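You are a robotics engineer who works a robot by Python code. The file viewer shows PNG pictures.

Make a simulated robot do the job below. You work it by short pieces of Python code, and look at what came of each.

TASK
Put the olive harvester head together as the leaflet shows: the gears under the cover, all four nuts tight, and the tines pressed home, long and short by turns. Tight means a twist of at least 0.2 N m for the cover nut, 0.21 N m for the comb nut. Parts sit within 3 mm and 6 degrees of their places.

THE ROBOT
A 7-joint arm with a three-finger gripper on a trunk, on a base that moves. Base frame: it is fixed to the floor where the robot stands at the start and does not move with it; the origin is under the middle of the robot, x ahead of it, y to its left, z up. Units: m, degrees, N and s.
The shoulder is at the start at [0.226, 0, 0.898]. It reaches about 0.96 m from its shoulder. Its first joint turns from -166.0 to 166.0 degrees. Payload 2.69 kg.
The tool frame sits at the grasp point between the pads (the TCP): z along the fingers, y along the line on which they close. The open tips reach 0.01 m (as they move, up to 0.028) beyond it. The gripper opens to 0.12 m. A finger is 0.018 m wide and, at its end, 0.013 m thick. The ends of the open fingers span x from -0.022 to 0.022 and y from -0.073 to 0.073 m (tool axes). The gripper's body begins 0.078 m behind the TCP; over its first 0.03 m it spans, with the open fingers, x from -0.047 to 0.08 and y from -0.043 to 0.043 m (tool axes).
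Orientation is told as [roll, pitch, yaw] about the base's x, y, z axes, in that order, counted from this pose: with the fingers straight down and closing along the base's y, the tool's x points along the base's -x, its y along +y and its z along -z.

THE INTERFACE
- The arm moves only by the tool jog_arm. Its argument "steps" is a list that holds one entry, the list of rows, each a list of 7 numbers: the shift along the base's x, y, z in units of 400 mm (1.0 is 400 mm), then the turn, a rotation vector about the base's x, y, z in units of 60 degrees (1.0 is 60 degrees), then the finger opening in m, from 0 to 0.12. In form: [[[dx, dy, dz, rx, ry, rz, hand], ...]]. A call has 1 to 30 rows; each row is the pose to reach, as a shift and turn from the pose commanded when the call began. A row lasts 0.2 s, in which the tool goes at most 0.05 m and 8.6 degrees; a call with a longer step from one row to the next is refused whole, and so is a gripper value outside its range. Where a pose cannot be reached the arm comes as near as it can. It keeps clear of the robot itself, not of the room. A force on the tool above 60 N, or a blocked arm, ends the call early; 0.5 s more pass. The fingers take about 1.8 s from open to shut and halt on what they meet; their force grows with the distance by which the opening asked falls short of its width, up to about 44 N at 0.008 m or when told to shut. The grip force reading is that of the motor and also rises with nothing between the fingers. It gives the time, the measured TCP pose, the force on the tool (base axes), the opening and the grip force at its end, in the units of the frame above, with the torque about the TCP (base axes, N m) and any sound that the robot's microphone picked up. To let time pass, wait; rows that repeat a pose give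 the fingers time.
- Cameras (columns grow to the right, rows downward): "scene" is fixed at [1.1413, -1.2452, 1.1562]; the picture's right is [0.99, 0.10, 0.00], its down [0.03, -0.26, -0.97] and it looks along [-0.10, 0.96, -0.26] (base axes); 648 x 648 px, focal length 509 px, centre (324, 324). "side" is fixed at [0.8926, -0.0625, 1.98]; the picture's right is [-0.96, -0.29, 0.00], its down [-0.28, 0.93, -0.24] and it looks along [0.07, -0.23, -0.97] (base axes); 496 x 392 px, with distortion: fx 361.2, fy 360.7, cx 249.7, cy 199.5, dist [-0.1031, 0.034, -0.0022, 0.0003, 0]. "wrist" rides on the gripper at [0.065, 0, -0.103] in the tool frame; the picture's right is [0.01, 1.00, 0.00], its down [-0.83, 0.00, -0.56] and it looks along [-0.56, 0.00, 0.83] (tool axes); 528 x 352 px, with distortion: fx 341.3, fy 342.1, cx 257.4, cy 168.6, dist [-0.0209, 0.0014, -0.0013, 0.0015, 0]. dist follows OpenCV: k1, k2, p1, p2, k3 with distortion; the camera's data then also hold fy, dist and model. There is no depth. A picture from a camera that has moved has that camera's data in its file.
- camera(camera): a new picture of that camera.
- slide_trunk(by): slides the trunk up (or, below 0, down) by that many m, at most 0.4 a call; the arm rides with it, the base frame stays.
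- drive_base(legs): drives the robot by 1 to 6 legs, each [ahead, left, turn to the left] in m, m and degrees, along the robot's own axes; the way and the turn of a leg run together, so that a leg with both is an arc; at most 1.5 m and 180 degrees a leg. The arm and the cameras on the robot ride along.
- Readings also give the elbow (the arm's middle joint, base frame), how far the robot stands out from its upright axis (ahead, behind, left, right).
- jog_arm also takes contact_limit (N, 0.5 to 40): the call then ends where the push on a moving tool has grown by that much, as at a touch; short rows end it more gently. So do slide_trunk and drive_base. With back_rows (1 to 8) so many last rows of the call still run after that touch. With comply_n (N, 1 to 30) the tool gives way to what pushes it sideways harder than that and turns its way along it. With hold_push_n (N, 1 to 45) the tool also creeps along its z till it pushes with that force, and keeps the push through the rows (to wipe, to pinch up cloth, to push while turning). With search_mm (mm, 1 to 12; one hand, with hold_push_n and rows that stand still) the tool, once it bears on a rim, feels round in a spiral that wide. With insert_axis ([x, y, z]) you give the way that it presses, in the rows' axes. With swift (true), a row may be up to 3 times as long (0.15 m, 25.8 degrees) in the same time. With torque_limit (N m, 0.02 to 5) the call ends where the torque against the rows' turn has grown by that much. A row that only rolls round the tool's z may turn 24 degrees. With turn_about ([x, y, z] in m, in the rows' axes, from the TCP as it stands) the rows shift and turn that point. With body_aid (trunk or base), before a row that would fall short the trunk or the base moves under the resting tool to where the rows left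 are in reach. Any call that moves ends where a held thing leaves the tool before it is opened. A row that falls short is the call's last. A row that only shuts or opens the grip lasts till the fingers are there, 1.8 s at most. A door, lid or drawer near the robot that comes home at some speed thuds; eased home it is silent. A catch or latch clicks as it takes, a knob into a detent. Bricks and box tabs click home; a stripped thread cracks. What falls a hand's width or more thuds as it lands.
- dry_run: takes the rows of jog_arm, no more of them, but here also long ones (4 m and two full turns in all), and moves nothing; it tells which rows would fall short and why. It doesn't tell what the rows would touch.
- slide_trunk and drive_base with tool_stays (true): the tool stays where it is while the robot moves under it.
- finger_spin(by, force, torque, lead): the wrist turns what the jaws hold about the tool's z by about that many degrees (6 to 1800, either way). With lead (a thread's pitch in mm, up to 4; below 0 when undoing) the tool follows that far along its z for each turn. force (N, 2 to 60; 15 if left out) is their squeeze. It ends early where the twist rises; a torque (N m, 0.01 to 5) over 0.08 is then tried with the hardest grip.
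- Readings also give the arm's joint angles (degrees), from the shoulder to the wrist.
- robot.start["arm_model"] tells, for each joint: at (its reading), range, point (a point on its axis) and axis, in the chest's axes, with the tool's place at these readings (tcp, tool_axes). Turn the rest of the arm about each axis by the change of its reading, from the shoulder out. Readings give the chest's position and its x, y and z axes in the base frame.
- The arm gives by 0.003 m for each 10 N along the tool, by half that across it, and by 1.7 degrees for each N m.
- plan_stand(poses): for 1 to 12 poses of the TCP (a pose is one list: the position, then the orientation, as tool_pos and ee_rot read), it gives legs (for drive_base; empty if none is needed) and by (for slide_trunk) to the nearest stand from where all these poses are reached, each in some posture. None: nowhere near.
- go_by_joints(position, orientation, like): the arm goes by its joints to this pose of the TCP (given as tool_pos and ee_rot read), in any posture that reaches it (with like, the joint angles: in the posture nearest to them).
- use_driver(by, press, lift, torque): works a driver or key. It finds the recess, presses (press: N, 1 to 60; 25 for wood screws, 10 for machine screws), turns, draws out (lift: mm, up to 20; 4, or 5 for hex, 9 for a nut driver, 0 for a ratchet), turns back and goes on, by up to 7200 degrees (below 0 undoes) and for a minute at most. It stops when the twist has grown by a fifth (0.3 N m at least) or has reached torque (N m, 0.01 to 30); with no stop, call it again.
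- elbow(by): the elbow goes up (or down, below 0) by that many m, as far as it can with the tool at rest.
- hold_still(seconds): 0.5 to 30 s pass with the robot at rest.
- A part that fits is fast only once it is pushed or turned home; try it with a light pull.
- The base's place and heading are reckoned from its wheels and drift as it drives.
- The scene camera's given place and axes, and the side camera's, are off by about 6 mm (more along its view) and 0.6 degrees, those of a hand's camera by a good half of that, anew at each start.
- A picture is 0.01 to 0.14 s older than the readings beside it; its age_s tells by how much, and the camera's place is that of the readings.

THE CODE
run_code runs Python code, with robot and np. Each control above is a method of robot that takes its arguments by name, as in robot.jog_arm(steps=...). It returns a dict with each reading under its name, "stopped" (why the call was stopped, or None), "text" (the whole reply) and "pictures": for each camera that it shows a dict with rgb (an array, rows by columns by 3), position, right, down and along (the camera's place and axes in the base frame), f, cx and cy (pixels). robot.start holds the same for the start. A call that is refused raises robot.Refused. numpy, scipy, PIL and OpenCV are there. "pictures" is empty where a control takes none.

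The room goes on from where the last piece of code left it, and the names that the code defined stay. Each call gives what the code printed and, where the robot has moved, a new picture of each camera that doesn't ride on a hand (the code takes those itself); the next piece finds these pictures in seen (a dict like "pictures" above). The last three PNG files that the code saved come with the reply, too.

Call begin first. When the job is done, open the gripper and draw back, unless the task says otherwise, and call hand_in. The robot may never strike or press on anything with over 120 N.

Request:
begin()

```text
The code runs in /workdir/runs/start0.
t: 0.0
tool_pos: [0.5366, 0.4314, 0.9935]
ee_rot: [0.1, -0.1, 0.0]
contact_force: [-1.0, -0.2, -0.5]
moment: [0.01, 0.01, 0.0]
width: 0.1202
grasp_force: 0.0
joint angles: [-11.6, 123.5, -80.6, 71.3, -59.7, 107.8, -89.4]
elbow: [0.5109, 0.0922, 1.1018]
trunk travel left (down, up): [-0.475, 0.138]
robot x, y, heading: [-0.0011, 0.0022, -0.3]
stands out: [0.601, 0.306, 0.513, 0.306]
chest position: [0.1258, -0.0006, 0.8979]
chest axes: [[1.0, 0.0, 0.0], [0.0, 1.0, 0.0], [0.0, 0.0, 1.0]]
at 0 s; pictures: scene, side
```

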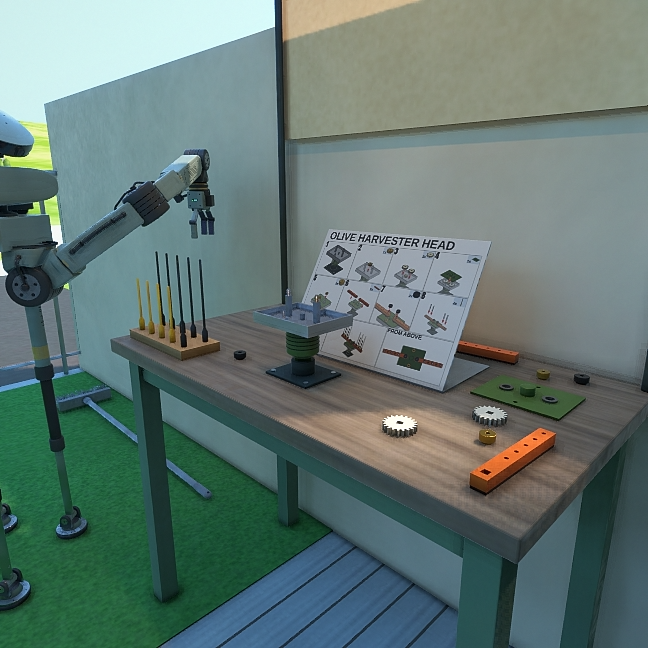

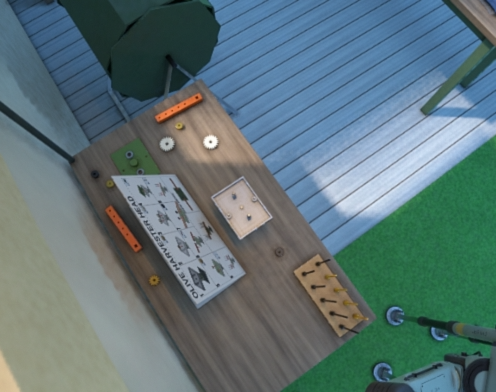

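```python
from PIL import Image
import cv2, json
print(robot.start.keys())
for k,v in robot.start.items():
    if k not in ('pictures','text'): print(k, v)
for k,v in robot.start['pictures'].items():
    print(k, {a:b for a,b in v.items() if a!='rgb'})
def save(rgb,name,box=None,s=1):
    im=Image.fromarray(np.asarray(rgb).astype(np.uint8))
    if box: im=im.crop(box)
    if s!=1: im=im.resize((int(im.width*s),int(im.height*s)),Image.LANCZOS)
    im.save(name)
P=robot.start['pictures']
save(P['scene']['rgb'],'a.png',(290,220,500,400),5)
save(P['side']['rgb'],'b.png',(60,70,390,392),3)
r=robot.camera(camera='wrist')
print(r['text']); print({a:b for a,b in r['pictures']['wrist'].items() if a!='rgb'})
save(r['pictures']['wrist']['rgb'],'c.png',None,2)
```

```text
dict_keys(['stopped', 'text', 't', 'tool_pos', 'ee_rot', 'contact_force', 'moment', 'width', 'grasp_force', 'joint angles', 'elbow', 'trunk travel left (down, up)', 'robot x, y, heading', 'stands out', 'chest position', 'chest axes', 'pictures', 'arm_model'])
stopped None
t 0.0
tool_pos [0.5366, 0.4314, 0.9935]
ee_rot [0.1, -0.1, 0.0]
contact_force [-1.0, -0.2, -0.5]
moment [0.01, 0.01, 0.0]
width 0.1202
grasp_force 0.0
joint angles [-11.6, 123.5, -80.6, 71.3, -59.7, 107.8, -89.4]
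elbow [0.5109, 0.0922, 1.1018]
trunk travel left (down, up) [-0.475, 0.138]
robot x, y, heading [-0.0011, 0.0022, -0.3]
stands out [0.601, 0.306, 0.513, 0.306]
chest position [0.1258, -0.0006, 0.8979]
chest axes [[1.0, 0.0, 0.0], [0.0, 1.0, 0.0], [0.0, 0.0, 1.0]]
arm_model {'at': [-11.64, 123.52, -80.61, 71.3, -59.74, 107.78, -89.39], 'range': [[-164.0, 164.0], [-66.0, 124.0], [-147.0, 147.0], [2.0, 147.0], [-164.0, 164.0], [-115.0, 115.0], [-172.0, 172.0]], 'point': [[0.1, 0.0, 0.1], [0.1, 0.0, 0.0], [0.1882, 0.0182, 0.0596], [0.3838, 0.094, 0.2036], [0.4132, 0.1986, 0.2557], [0.4106, 0.4316, 0.3306], [0.4106, 0.4317, 0.2606]], 'axis': [[0.0, 0.0, -1.0], [0.2018, -0.9794, 0.0], [0.8166, 0.1683, 0.5522], [-0.5006, -0.2698, 0.8225], [-0.0105, 0.952, 0.3059], [-0.9999, -0.0111, 0.0004], [-0.0004, 0.0005, -1.0]], 'slides': [False, False, False, False, False, False, False], 'tcp': [0.4105, 0.4318, 0.0952], 'tool_axes': [[-1.0, -0.0005, 0.0004], [-0.0005, 1.0, 0.0005], [-0.0004, 0.0005, -1.0]]}
scene {'position': array([ 1.1413, -1.2452,  1.1562]), 'right': array([0.9946, 0.104 , 0.    ]), 'down': array([ 0.0271, -0.2594, -0.9654]), 'along': array([-0.1004,  0.9601, -0.2608]), 'f': 508.9, 'cx': 324.0, 'cy': 324.0, 'age_s': 0.097}
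wrist {'position': array([0.4727, 0.4313, 1.0969]), 'right': array([-0.0063,  1.    ,  0.0018]), 'down': array([0.8305, 0.0043, 0.557 ]), 'along': array([ 0.557 ,  0.0051, -0.8305]), 'f': 341.3, 'cx': 257.4, 'cy': 168.6, 'fy': 342.1, 'dist': array([-0.0209,  0.0014, -0.0013,  0.0015,  0.    ]), 'model': 'radial', 'age_s': 0.1}
side {'position': array([ 0.8926, -0.0625,  1.98  ]), 'right': array([-0.9582, -0.286 ,  0.    ]), 'down': array([-0.278 ,  0.9313, -0.2356]), 'along': array([ 0.0674, -0.2257, -0.9719]), 'f': 361.2, 'cx': 249.7, 'cy': 199.5, 'fy': 360.7, 'dist': array([-0.1031,  0.034 , -0.0022,  0.0003,  0.    ]), 'model': 'radial', 'age_s': 0.098}
taken
{'position': array([0.4727, 0.4313, 1.0969]), 'right': array([-0.0063,  1.    ,  0.0018]), 'down': array([0.8305, 0.0043, 0.557 ]), 'along': array([ 0.557 ,  0.0051, -0.8305]), 'f': 341.3, 'cx': 257.4, 'cy': 168.6, 'fy': 342.1, 'dist': array([-0.0209,  0.0014, -0.0013,  0.0015,  0.    ]), 'model': 'radial', 'age_s': 0.1}
at 0 s; pictures: a.png, b.png, c.png
```

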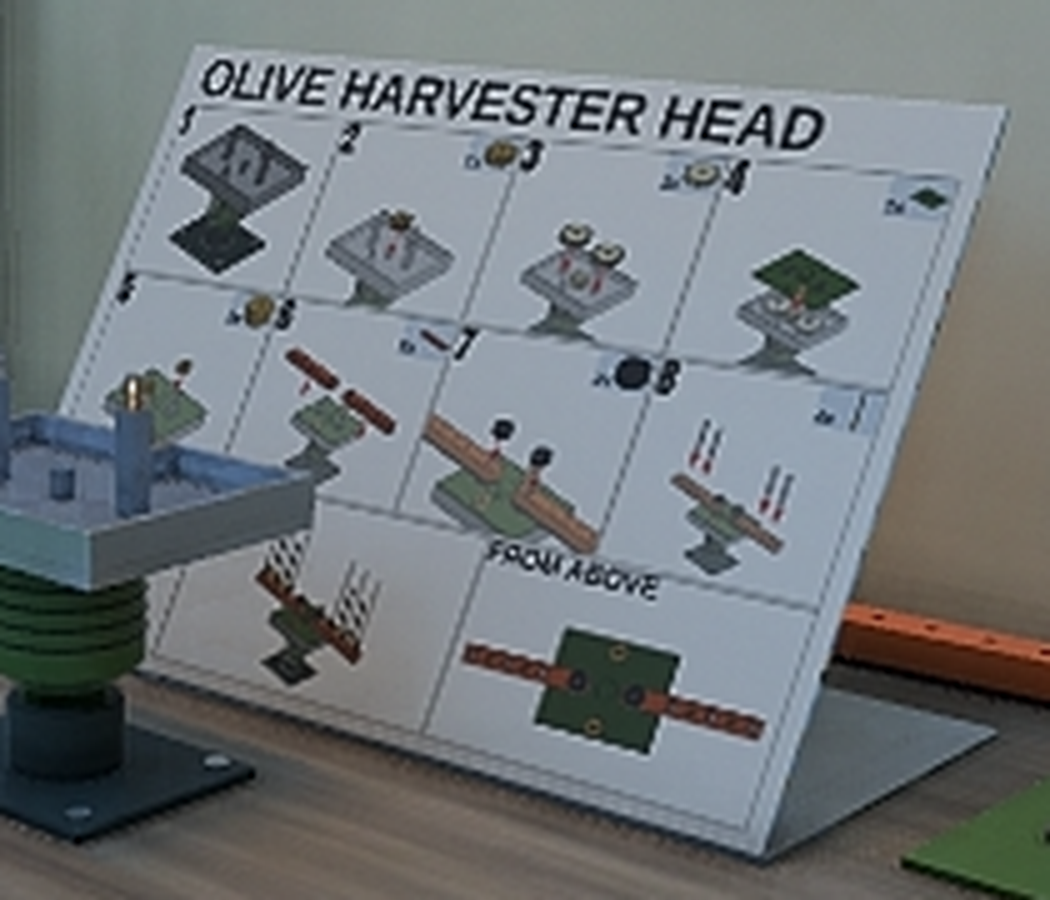

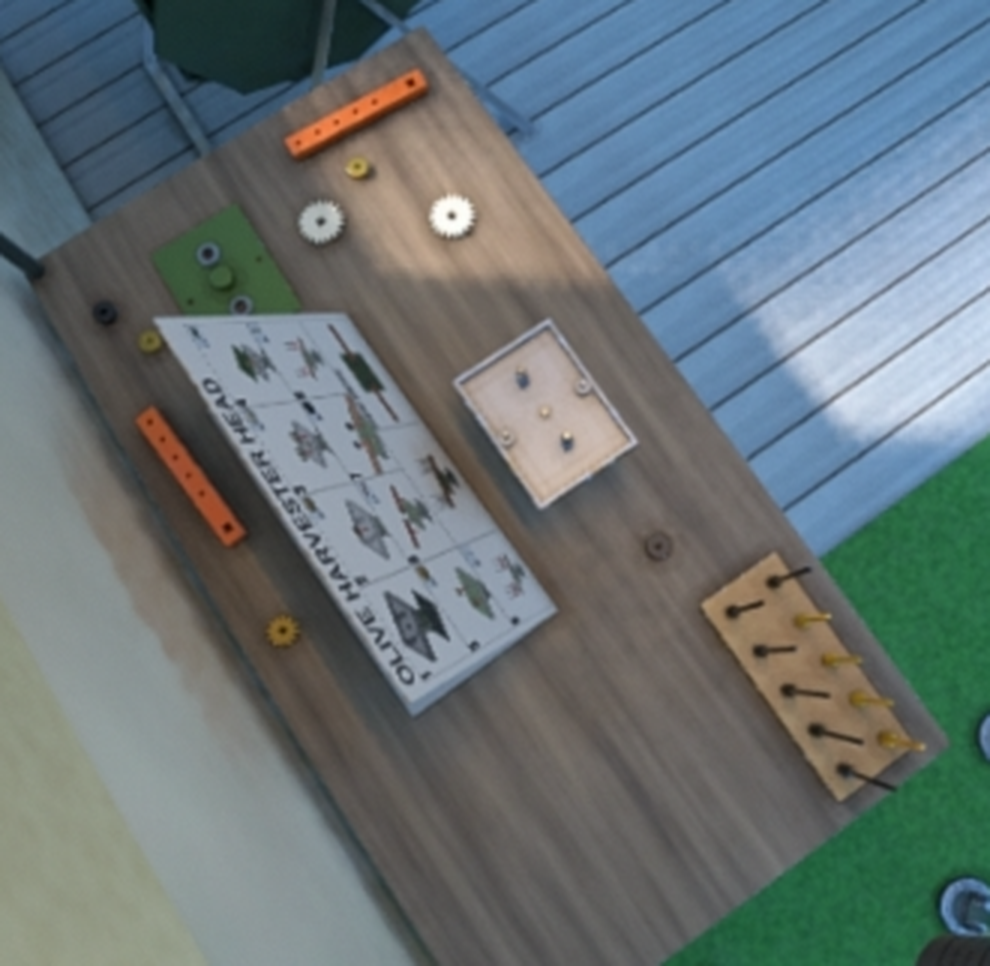

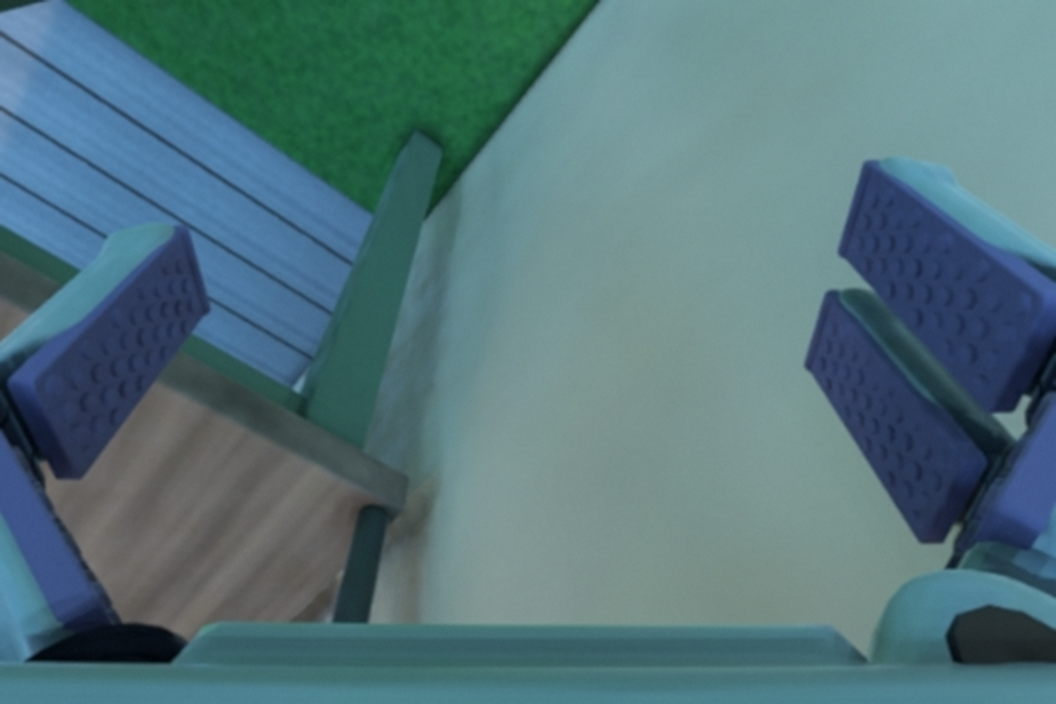

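```python
from scipy.spatial.transform import Rotation as Rot
def Kd(c):
    K=np.array([[c['f'],0,c['cx']],[0,c.get('fy',c['f']),c['cy']],[0,0,1.]])
    d=np.array(c.get('dist',np.zeros(5)),float)
    return K,d
def camR(c): return np.array([c['right'],c['down'],c['along']],float).T
def ray(c,u,v):
    K,d=Kd(c)
    p=cv2.undistortPoints(np.array([[[u,v]]],float),K,d)[0,0]
    w=camR(c)@np.array([p[0],p[1],1.]); return np.array(c['position'],float),w/np.linalg.norm(w)
def onz(c,u,v,z):
    o,w=ray(c,u,v); return o+w*(z-o[2])/w[2]
def proj(c,X):
    K,d=Kd(c); X=np.atleast_2d(np.array(X,float))
    Xc=(X-np.array(c['position']))@camR(c)
    return cv2.projectPoints(Xc,np.zeros(3),np.zeros(3),K,d)[0][:,0]
def tri(obs):
    A=np.zeros((3,3));b=np.zeros(3);rs=[]
    for c,u,v in obs:
        o,w=ray(c,u,v);M=np.eye(3)-np.outer(w,w);A+=M;b+=M@o;rs.append((o,M))
    X=np.linalg.solve(A,b)
    return X,[round(float(np.linalg.norm(M@(X-o)))*1000,1) for o,M in rs]
np.set_printoptions(precision=4,suppress=True,linewidth=150)
S=P['scene'];D=P['side']
def sd(x,y): return (60+x/3,70+y/3)
pts={'gear1':((399.5,423),sd(452,216)),'gear2':((490,413),sd(321,221)),'ynut1':((487,434),sd(358,167)),'ynut2':((543,372),sd(150,342)),
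'bnut1':((581.5,376),sd(104,313)),'bnut2':((239.5,353),sd(657,546)),'coverknob':((528,386),sd(221,275)),
'tabcornerL':((111,338),sd(946,742)),'tabcornerR':((520,540),sd(423,28)),'leafTL':((329,229),sd(413,714)),'leafTR':((491,241),sd(155,318)),'leafBR':((443,391),sd(346,314)),
'houscorner_near':((308,326),sd(551,320)),'hous_R':((353,315),sd(455,382)),'hous_L':((253,312),sd(637,441))}
for k,(a,b) in pts.items():
    print(k,*tri([(S,*a),(D,*b)]))
save(S['rgb'],'a.png',(100,230,380,400),4)
save(S['rgb'],'b.png',(370,320,648,510),4)
```

```text
gear1 [ 1.1754 -0.4994  0.7926] [8.4, 8.4]
gear2 [ 1.3237 -0.451   0.7934] [9.6, 9.6]
ynut1 [ 1.3039 -0.5284  0.7943] [9.2, 9.2]
ynut2 [ 1.4653 -0.2539  0.7963] [10.6, 10.6]
bnut1 [ 1.5318 -0.2714  0.7967] [10.8, 10.8]
bnut2 [ 0.8372 -0.1938  0.7984] [4.9, 4.9]
coverknob [ 1.4099 -0.3519  0.8042] [9.7, 9.7]
tabcornerL [ 0.4779 -0.0792  0.7881] [1.8, 1.8]
tabcornerR [ 1.2979 -0.7413  0.7735] [10.4, 10.4]
leafTL [1.011  0.0274 1.0533] [9.7, 9.7]
leafTR [ 1.3479 -0.2357  1.0512] [10.0, 10.0]
leafBR [ 1.2588 -0.3513  0.7883] [10.6, 10.6]
houscorner_near [ 1.0131 -0.3732  0.914 ] [8.1, 8.1]
hous_R [ 1.0886 -0.2832  0.913 ] [9.0, 9.0]
hous_L [ 0.8914 -0.2763  0.9138] [5.6, 5.6]
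at 0 s; pictures: a.png, b.png
```

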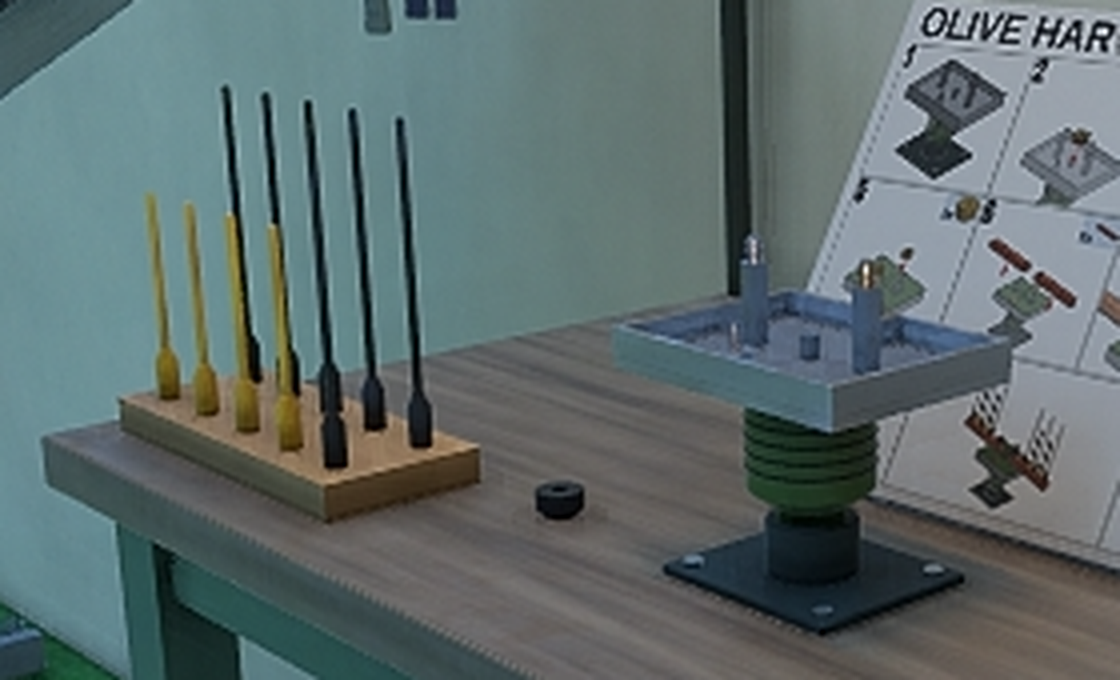

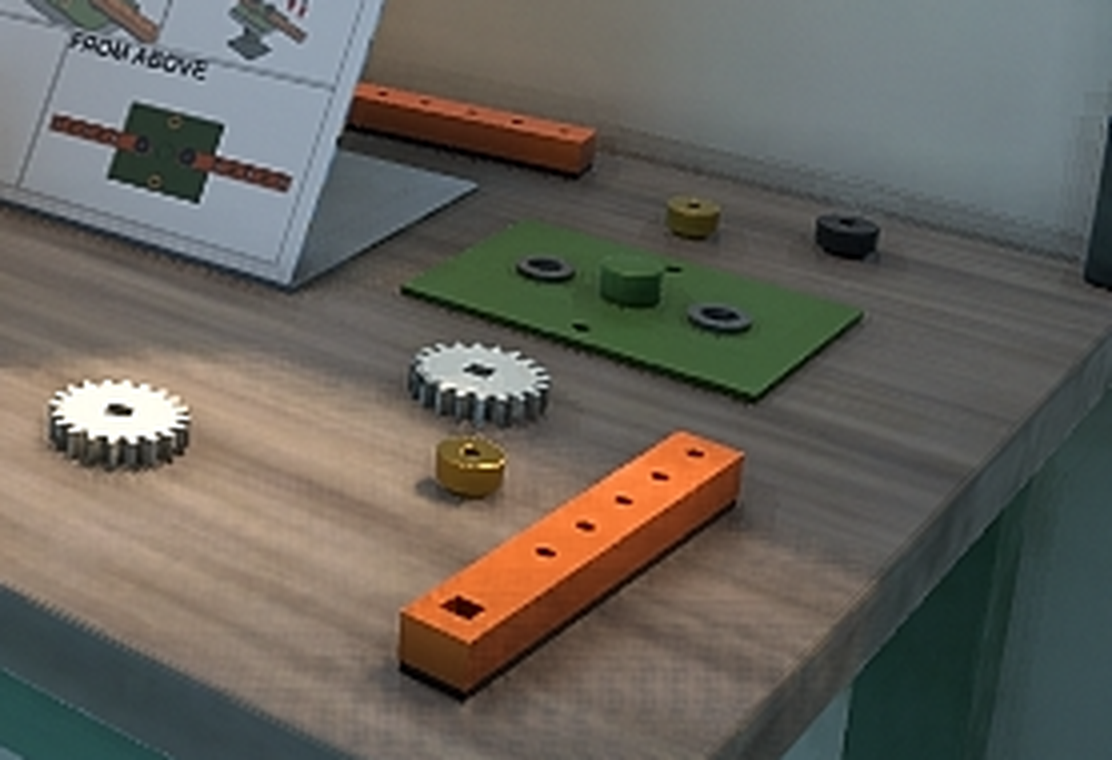

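```python
import time
O=np.array([0.478,-0.079]); a=np.radians(-38.7); U=np.array([np.cos(a),np.sin(a)]); V=np.array([-U[1],U[0]])
def tuv(p): d=np.array(p[:2])-O; return np.array([d@U,d@V])
def txy(u,v): return O+u*U+v*V
for k,(p,z) in {'pinion':(sd(283,630),.795),'comb2a':(sd(147,412),.805),'comb2b':(sd(236,540),.805),'backcorner':(sd(35,278),.78),'rackA':(sd(702,605),.805),'rackB':(sd(775,553),.805),'rackC':(sd(840,800),.805),
 'leg other table':((425,112),0),'leg other table2':((466,85),0),'chair':((235,113),0),'chair2':((130,118),0),'foot1':((395,316),0.02),'foot2':((383,372),0.02),'foot3':((440,333),0.02),'img corner':((495,200),0),'img corner2':((400,0),0)}.items():
    X=onz(D,*p,z); print(k,X,tuv(X))
for k,(a_,b) in pts.items():
    X=tri([(S,*a_),(D,*b)])[0]; print(k,tuv(X),X[2])
im=cv2.resize(D['rgb'],None,fx=2,fy=2,interpolation=cv2.INTER_CUBIC).copy()
c=txy(0.525,-0.42)
for t in np.linspace(0,2*np.pi,60):
    p=proj(D,[c[0]+.31*np.cos(t),c[1]+.31*np.sin(t),0])[0]; cv2.circle(im,(int(p[0]*2),int(p[1]*2)),2,(255,0,0),-1)
save(im,'a.png')
save(S['rgb'],'b.png',(0,80,260,648),2)
```

```text
pinion [1.1941 0.0089 0.795 ] [0.504  0.5163]
comb2a [ 1.4222 -0.1727  0.805 ] [0.7954 0.5172]
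comb2b [ 1.2738 -0.0676  0.805 ] [0.614  0.5065]
backcorner [ 1.6283 -0.2881  0.78  ] [1.0284 0.556 ]
rackA [ 0.7694 -0.147   0.805 ] [0.27   0.1291]
rackB [ 0.7079 -0.2231  0.805 ] [0.2695 0.0313]
rackC [0.5769 0.0081 0.805 ] [0.0227 0.1298]
leg other table [ 0.1523 -1.3633 -0.    ] [ 0.5488 -1.2059]
leg other table2 [-0.0798 -1.638  -0.    ] [ 0.5394 -1.5655]
chair [ 1.2681 -1.0109  0.    ] [ 1.1993 -0.2332]
chair2 [ 1.8711 -0.8019  0.    ] [1.5392 0.3068]
foot1 [ 0.1062 -0.1261  0.02  ] [-0.2607 -0.2692]
foot2 [0.1041 0.1682 0.02  ] [-0.4464 -0.0409]
foot3 [-0.1518 -0.1038  0.02  ] [-0.476  -0.4131]
img corner [-0.3555 -0.9301 -0.    ] [-0.1184 -1.1854]
img corner2 [ 0.4466 -2.1608  0.    ] [ 1.2771 -1.6444]
gear1 [0.8071 0.1079] 0.7925899911622806
gear2 [0.8926 0.2385] 0.7933843640789907
ynut1 [0.9255 0.1657] 0.7942949986082579
ynut2 [0.8798 0.4808] 0.7962663226418378
bnut1 [0.9427 0.5087] 0.79673824812068
bnut2 [0.3521 0.135 ] 0.7983793138242354
coverknob [0.8979 0.3697] 0.8041570469277707
tabcornerL [ 0.     -0.0003] 0.7881136543836377
tabcornerR [ 1.054  -0.0043] 0.7735095890576303
leafTL [0.3494 0.4163] 1.0533213571259499
leafTR [0.7769 0.4216] 1.0511937658085282
leafBR [0.7796 0.2757] 0.7883253905244406
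houscorner_near [0.6016 0.105 ] 0.913978803464665
hous_R [0.6042 0.2225] 0.9130480321336581
hous_L [0.4459 0.1045] 0.913823269573978
at 0 s; pictures: a.png, b.png
```

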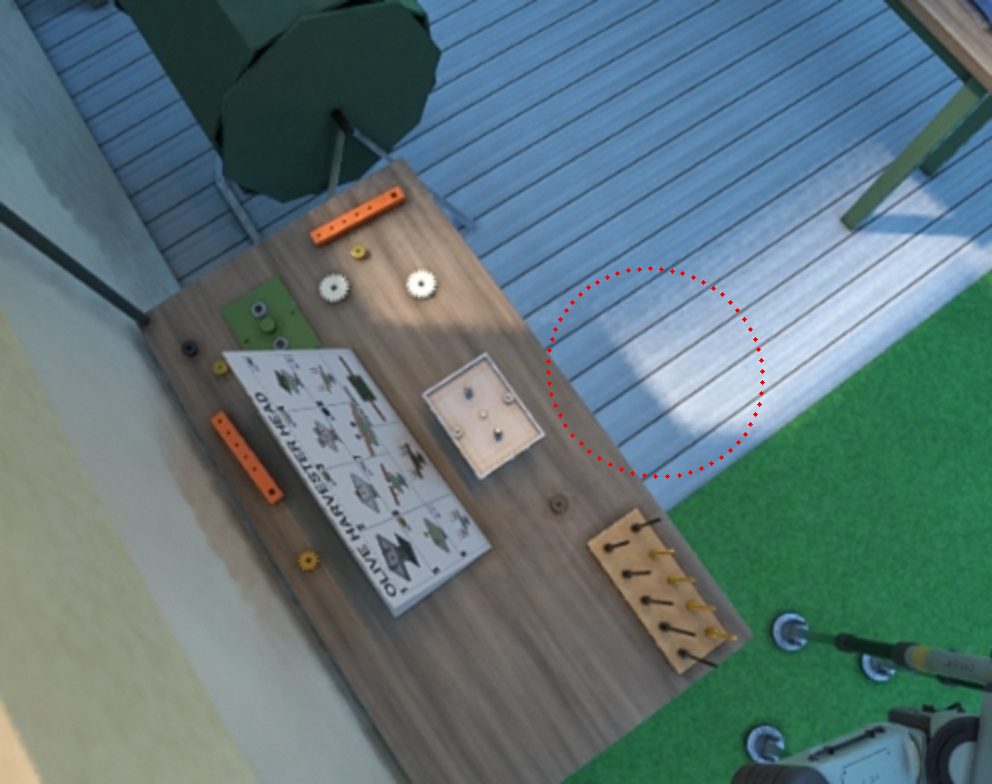

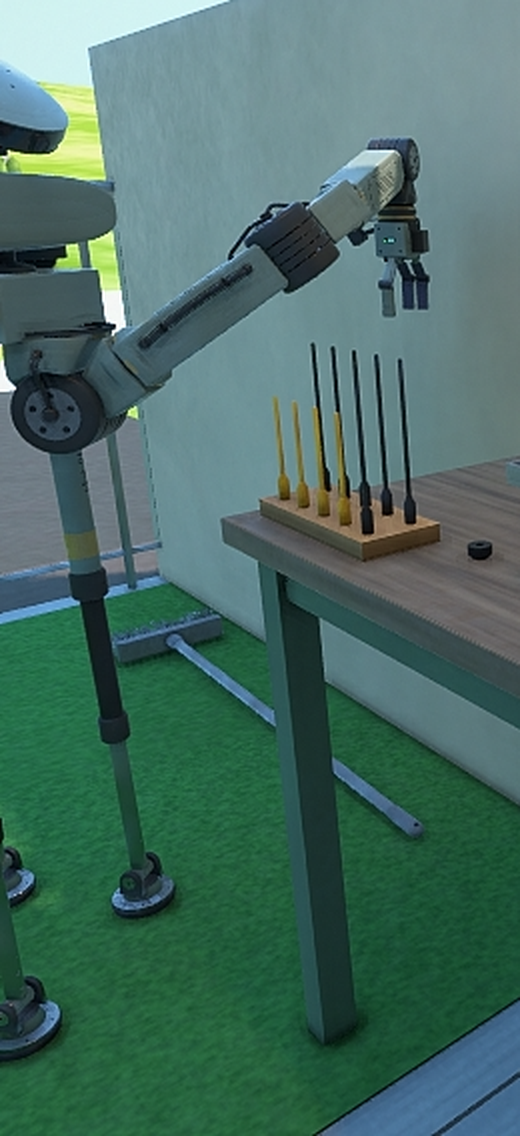

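```python
R0=np.diag([-1.,1,-1])
def Rof(e): return Rot.from_euler('xyz',e,degrees=True).as_matrix()@R0
def eof(R): return Rot.from_matrix(R@R0).as_euler('xyz',degrees=True)
def Rz(d): return Rot.from_euler('z',d,degrees=True).as_matrix()
class St: pass
st=St(); st.r=robot.start; st.w=0.12
def upd(r,pr=True):
    if 'tool_pos' in r: st.r=r
    if pr: show(r)
    return r
def show(r):
    print('t',r.get('t'),'pos',r.get('tool_pos'),'rot',r.get('ee_rot'),'F',r.get('contact_force'),'M',r.get('moment'),'w',r.get('width'),'g',r.get('grasp_force'),'| stop:',r.get('stopped'))
def pos(): return np.array(st.r['tool_pos'],float)
def rot(): return Rof(st.r['ee_rot'])
def rows_for(dp,rv,w,step=0.03,astep=6.,nmin=1):
    n=int(max(nmin,np.ceil(np.linalg.norm(dp)/step),np.ceil(np.linalg.norm(rv)/astep)))
    return [list(map(float,np.r_[dp*(i+1)/n/0.4,rv*(i+1)/n/60,w])) for i in range(n)]
def dry(p,R=None):
    R=rot() if R is None else R
    dp=np.array(p)-pos(); rv=Rot.from_matrix(R@rot().T).as_rotvec(degrees=True)
    n=10
    rows=[list(map(float,np.r_[dp*(i+1)/n/0.4,rv*(i+1)/n/60,st.w])) for i in range(n)]
    return robot.dry_run(steps=[rows])['text']
r=upd(robot.slide_trunk(by=0.13)); print(r['text'])
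print(dry([0.60,0.0,1.14],Rof([0,0,0])))
```

```text
t 2.2 pos [0.5363, 0.4318, 1.1239] rot [0.1, -0.1, 0.0] F [-0.7, 0.4, 0.6] M [0.04, 0.06, 0.0] w 0.1202 g 0.1 | stop: None
t: 2.2
tool_pos: [0.5363, 0.4318, 1.1239]
ee_rot: [0.1, -0.1, 0.0]
contact_force: [-0.7, 0.4, 0.6]
moment: [0.04, 0.06, 0.0]
width: 0.1202
grasp_force: 0.1
joint angles: [-11.6, 123.7, -80.7, 71.1, -59.6, 107.9, -89.5]
elbow: [0.5078, 0.0963, 1.2324]
trunk travel left (down, up): [-0.605, 0.008]
robot x, y, heading: [-0.0011, 0.0022, -0.3]
stands out: [0.601, 0.306, 0.513, 0.306]
chest position: [0.1264, 0.0002, 1.0258]
chest axes: [[1.0, 0.0, -0.0002], [0.0, 1.0, 0.0], [0.0002, 0.0, 1.0]]
every row is in reach
at 2 s; pictures: scene, side
```

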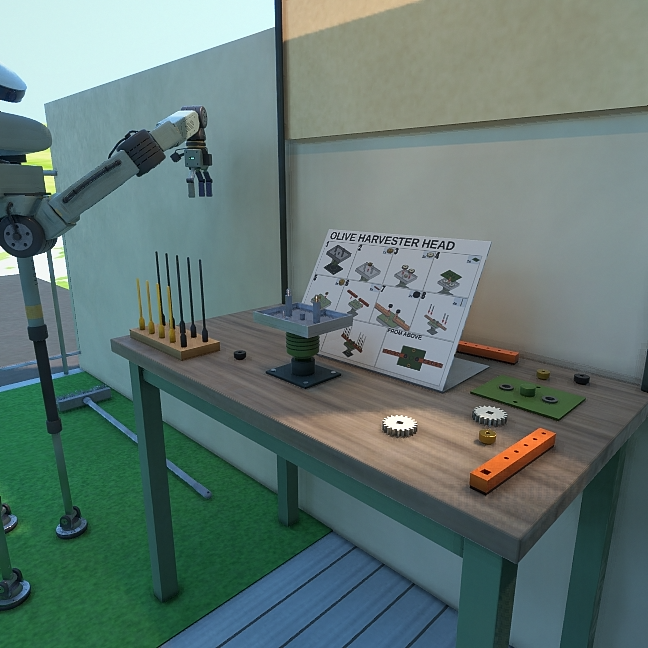

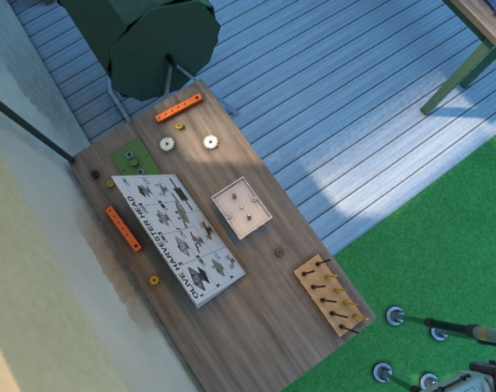

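```python
def move(p=None,R=None,w=None,step=0.03,astep=6.,pr=True,nmin=1,hold=0,**kw):
    p=pos() if p is None else np.array(p,float); R=rot() if R is None else R
    if w is not None: st.w=w
    while True:
        dp=p-pos(); rv=Rot.from_matrix(R@rot().T).as_rotvec(degrees=True)
        rows=rows_for(dp,rv,st.w,step,astep,nmin)
        last=len(rows)+hold<=30
        if last: rows=rows+[rows[-1]]*hold
        r=upd(robot.jog_arm(steps=[rows[:30-(0 if last else hold)]],**kw),False)
        if last or r['stopped']: break
    if pr or r['stopped']: show(r)
    return r
r=move([0.60,0.0,1.14],Rof([0,0,0])); print(r['text'])
```

```text
t 5.6 pos [0.601, 0.0, 1.1398] rot [0.2, 0.2, 0.0] F [-0.7, -0.4, 0.8] M [-0.05, 0.01, 0.0] w 0.1202 g 0.1 | stop: None
t: 5.6
tool_pos: [0.601, 0.0, 1.1398]
ee_rot: [0.2, 0.2, 0.0]
contact_force: [-0.7, -0.4, 0.8]
moment: [-0.05, 0.01, 0.0]
width: 0.1202
grasp_force: 0.1
joint angles: [59.2, 115.6, -54.4, 101.3, -54.1, 115.3, -121.3]
elbow: [0.411, -0.2562, 1.2036]
joints allow a turn about the tool's z of: [300.0, -50.0]
trunk travel left (down, up): [-0.605, 0.008]
robot x, y, heading: [-0.0011, 0.0022, -0.3]
stands out: [0.651, 0.306, 0.306, 0.323]
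chest position: [0.1266, -0.0005, 1.0269]
chest axes: [[1.0, 0.0001, -0.0001], [-0.0001, 1.0, -0.0001], [0.0001, 0.0001, 1.0]]
at 6 s; pictures: scene, side
```

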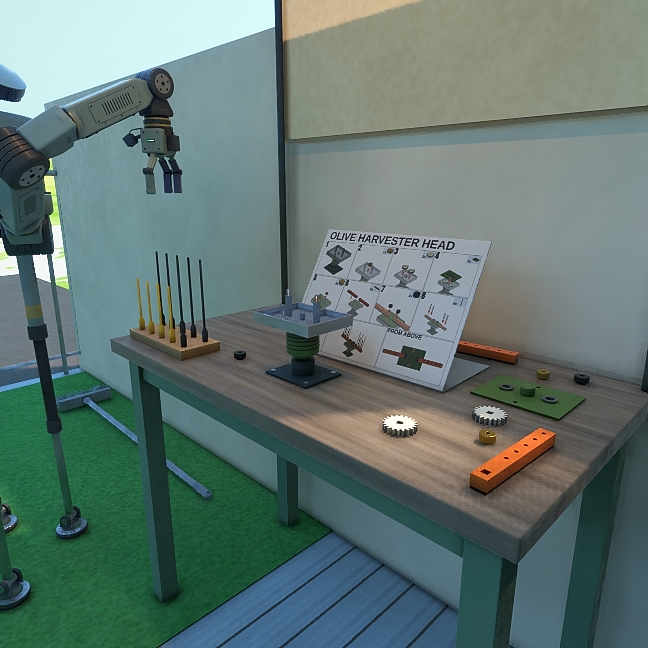

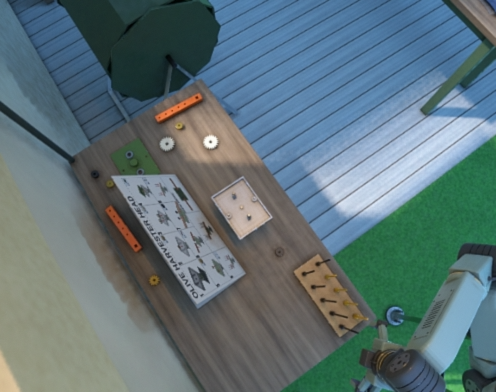

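```python
r=upd(robot.drive_base(legs=[[0.1,-0.45,0],[0,0,51.6],[0,-0.61,0]])); print(r['text'])
print(tuv(r['robot x, y, heading']))
```

```text
t 16.5 pos [0.9457, -0.3589, 1.14] rot [0.1, 0.0, 49.9] F [0.5, 0.2, 0.6] M [0.01, 0.03, 0.02] w 0.1202 g 0.0 | stop: None
t: 16.5
tool_pos: [0.9457, -0.3589, 1.14]
ee_rot: [0.1, 0.0, 49.9]
contact_force: [0.5, 0.2, 0.6]
moment: [0.01, 0.03, 0.02]
width: 0.1202
grasp_force: 0.0
joint angles: [59.2, 115.6, -54.4, 101.3, -54.2, 115.4, -121.2]
elbow: [1.0204, -0.6687, 1.2034]
trunk travel left (down, up): [-0.605, 0.009]
robot x, y, heading: [0.5609, -0.8173, 49.7]
stands out: [0.65, 0.306, 0.306, 0.323]
chest position: [0.6414, -0.7225, 1.0278]
chest axes: [[0.6447, 0.7644, 0.0], [-0.7644, 0.6447, 0.0007], [0.0005, -0.0004, 1.0]]
[ 0.5263 -0.5244]
at 17 s; pictures: scene, side
```

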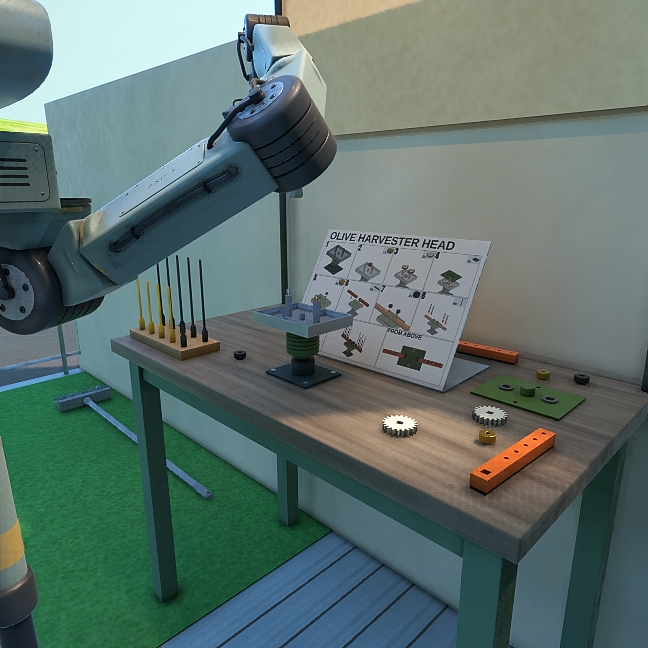

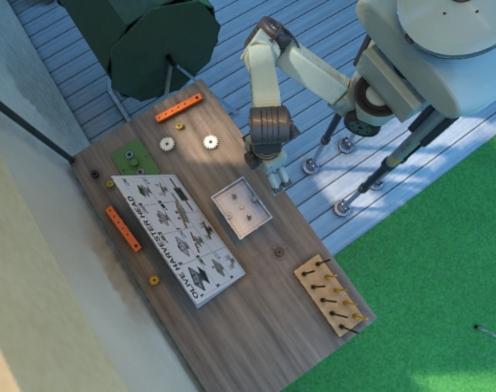

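```python
shots={}
def snap(name,fn='w.png',s=2,flip=True):
    r=robot.camera(camera='wrist'); c=dict(r['pictures']['wrist']); c['tp']=pos(); c['tR']=rot(); c['base']=st.r.get('robot x, y, heading'); shots[name]=c
    if fn: save(c['rgb'][::-1,::-1] if flip else c['rgb'],fn,None,s)
    return c
c=snap('l0',s=2.5)
print({a:b for a,b in c.items() if a!='rgb'})
```

```text
{'position': array([ 0.9057, -0.408 ,  1.2433]), 'right': array([-0.7682,  0.6403,  0.001 ]), 'down': array([0.5329, 0.6385, 0.5553]), 'along': array([ 0.3548,  0.4271, -0.8316]), 'f': 341.3, 'cx': 257.4, 'cy': 168.6, 'fy': 342.1, 'dist': array([-0.0209,  0.0014, -0.0013,  0.0015,  0.    ]), 'model': 'radial', 'age_s': 0.116, 'tp': array([ 0.9457, -0.3589,  1.14  ]), 'tR': array([[-0.6441, -0.7649, -0.0013],
       [-0.7649,  0.6441,  0.0011],
       [ 0.    ,  0.0017, -1.    ]]), 'base': [0.5609, -0.8173, 49.7]}
at 17 s; pictures: w.png
```

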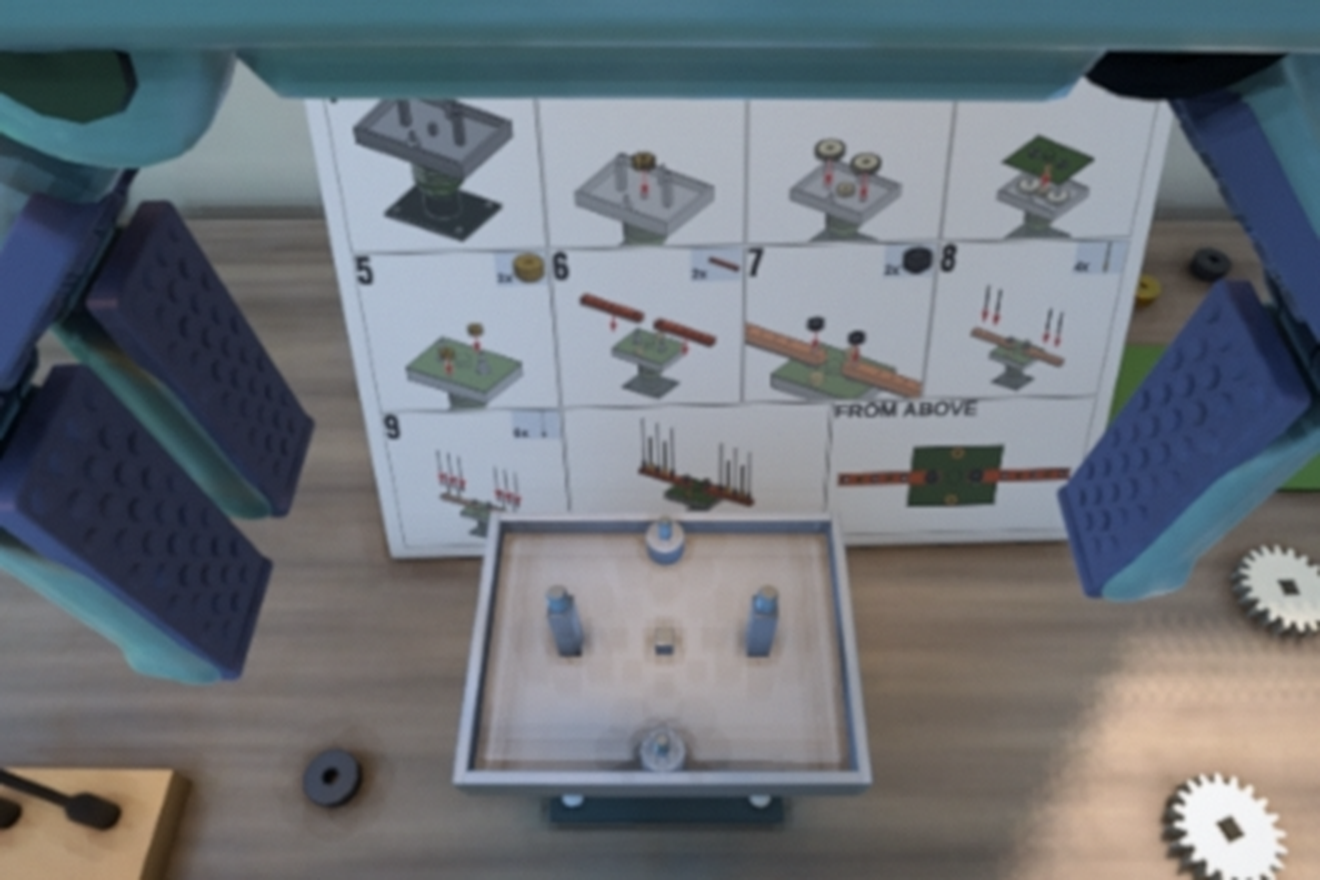

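```python
H=51.3
def T(u,v,z): return np.r_[txy(u,v),z]
def tq(p): return np.r_[tuv(p),p[2]]
def RT(yaw=0,pitch=0,roll=0):  # yaw rel. to table; pitch>0 : fingers point forward (away from camera side)
    return Rz(H+yaw)@Rof([roll,-pitch,0])
print(tq(pos()))
r=move(T(0.46,0.19,1.10),RT(0,25)); snap('l1','a.png',2.5)
r=move(T(0.66,0.19,1.10),RT(0,25)); snap('l2','b.png',2.5)
r=move(T(0.66,0.21,1.0),RT(0,12)); snap('l3','c.png',2.5)
print(r['text'])
```

```text
[0.54  0.074 1.14 ]
t 18.1 pos [0.9555, -0.2168, 1.0992] rot [-0.1, -24.7, 51.1] F [-1.2, -0.3, -0.4] M [0.03, -0.01, 0.01] w 0.1202 g 0.1 | stop: None
t 20.0 pos [1.1146, -0.3461, 1.1011] rot [0.0, -25.4, 51.4] F [-0.1, -0.8, 0.1] M [-0.01, 0.02, -0.02] w 0.1202 g 0.1 | stop: None
t 21.3 pos [1.1208, -0.3244, 0.9993] rot [0.3, -11.6, 51.5] F [-0.4, 0.4, -0.7] M [0.0, -0.04, 0.02] w 0.1202 g 0.0 | stop: None
t: 21.3
tool_pos: [1.1208, -0.3244, 0.9993]
ee_rot: [0.3, -11.6, 51.5]
contact_force: [-0.4, 0.4, -0.7]
moment: [0.0, -0.04, 0.02]
width: 0.1202
grasp_force: 0.0
joint angles: [64.2, 100.1, -68.4, 99.3, -82.9, 99.8, -144.1]
elbow: [1.0538, -0.7006, 1.1033]
joints allow a turn about the tool's z of: [310.0, -20.0]
trunk travel left (down, up): [-0.605, 0.009]
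robot x, y, heading: [0.5606, -0.8171, 49.7]
stands out: [0.767, 0.306, 0.306, 0.369]
chest position: [0.6409, -0.7221, 1.0273]
chest axes: [[0.6447, 0.7644, 0.0001], [-0.7644, 0.6447, 0.0], [-0.0001, -0.0001, 1.0]]
at 21 s; pictures: scene, side, a.png, b.png, c.png
```

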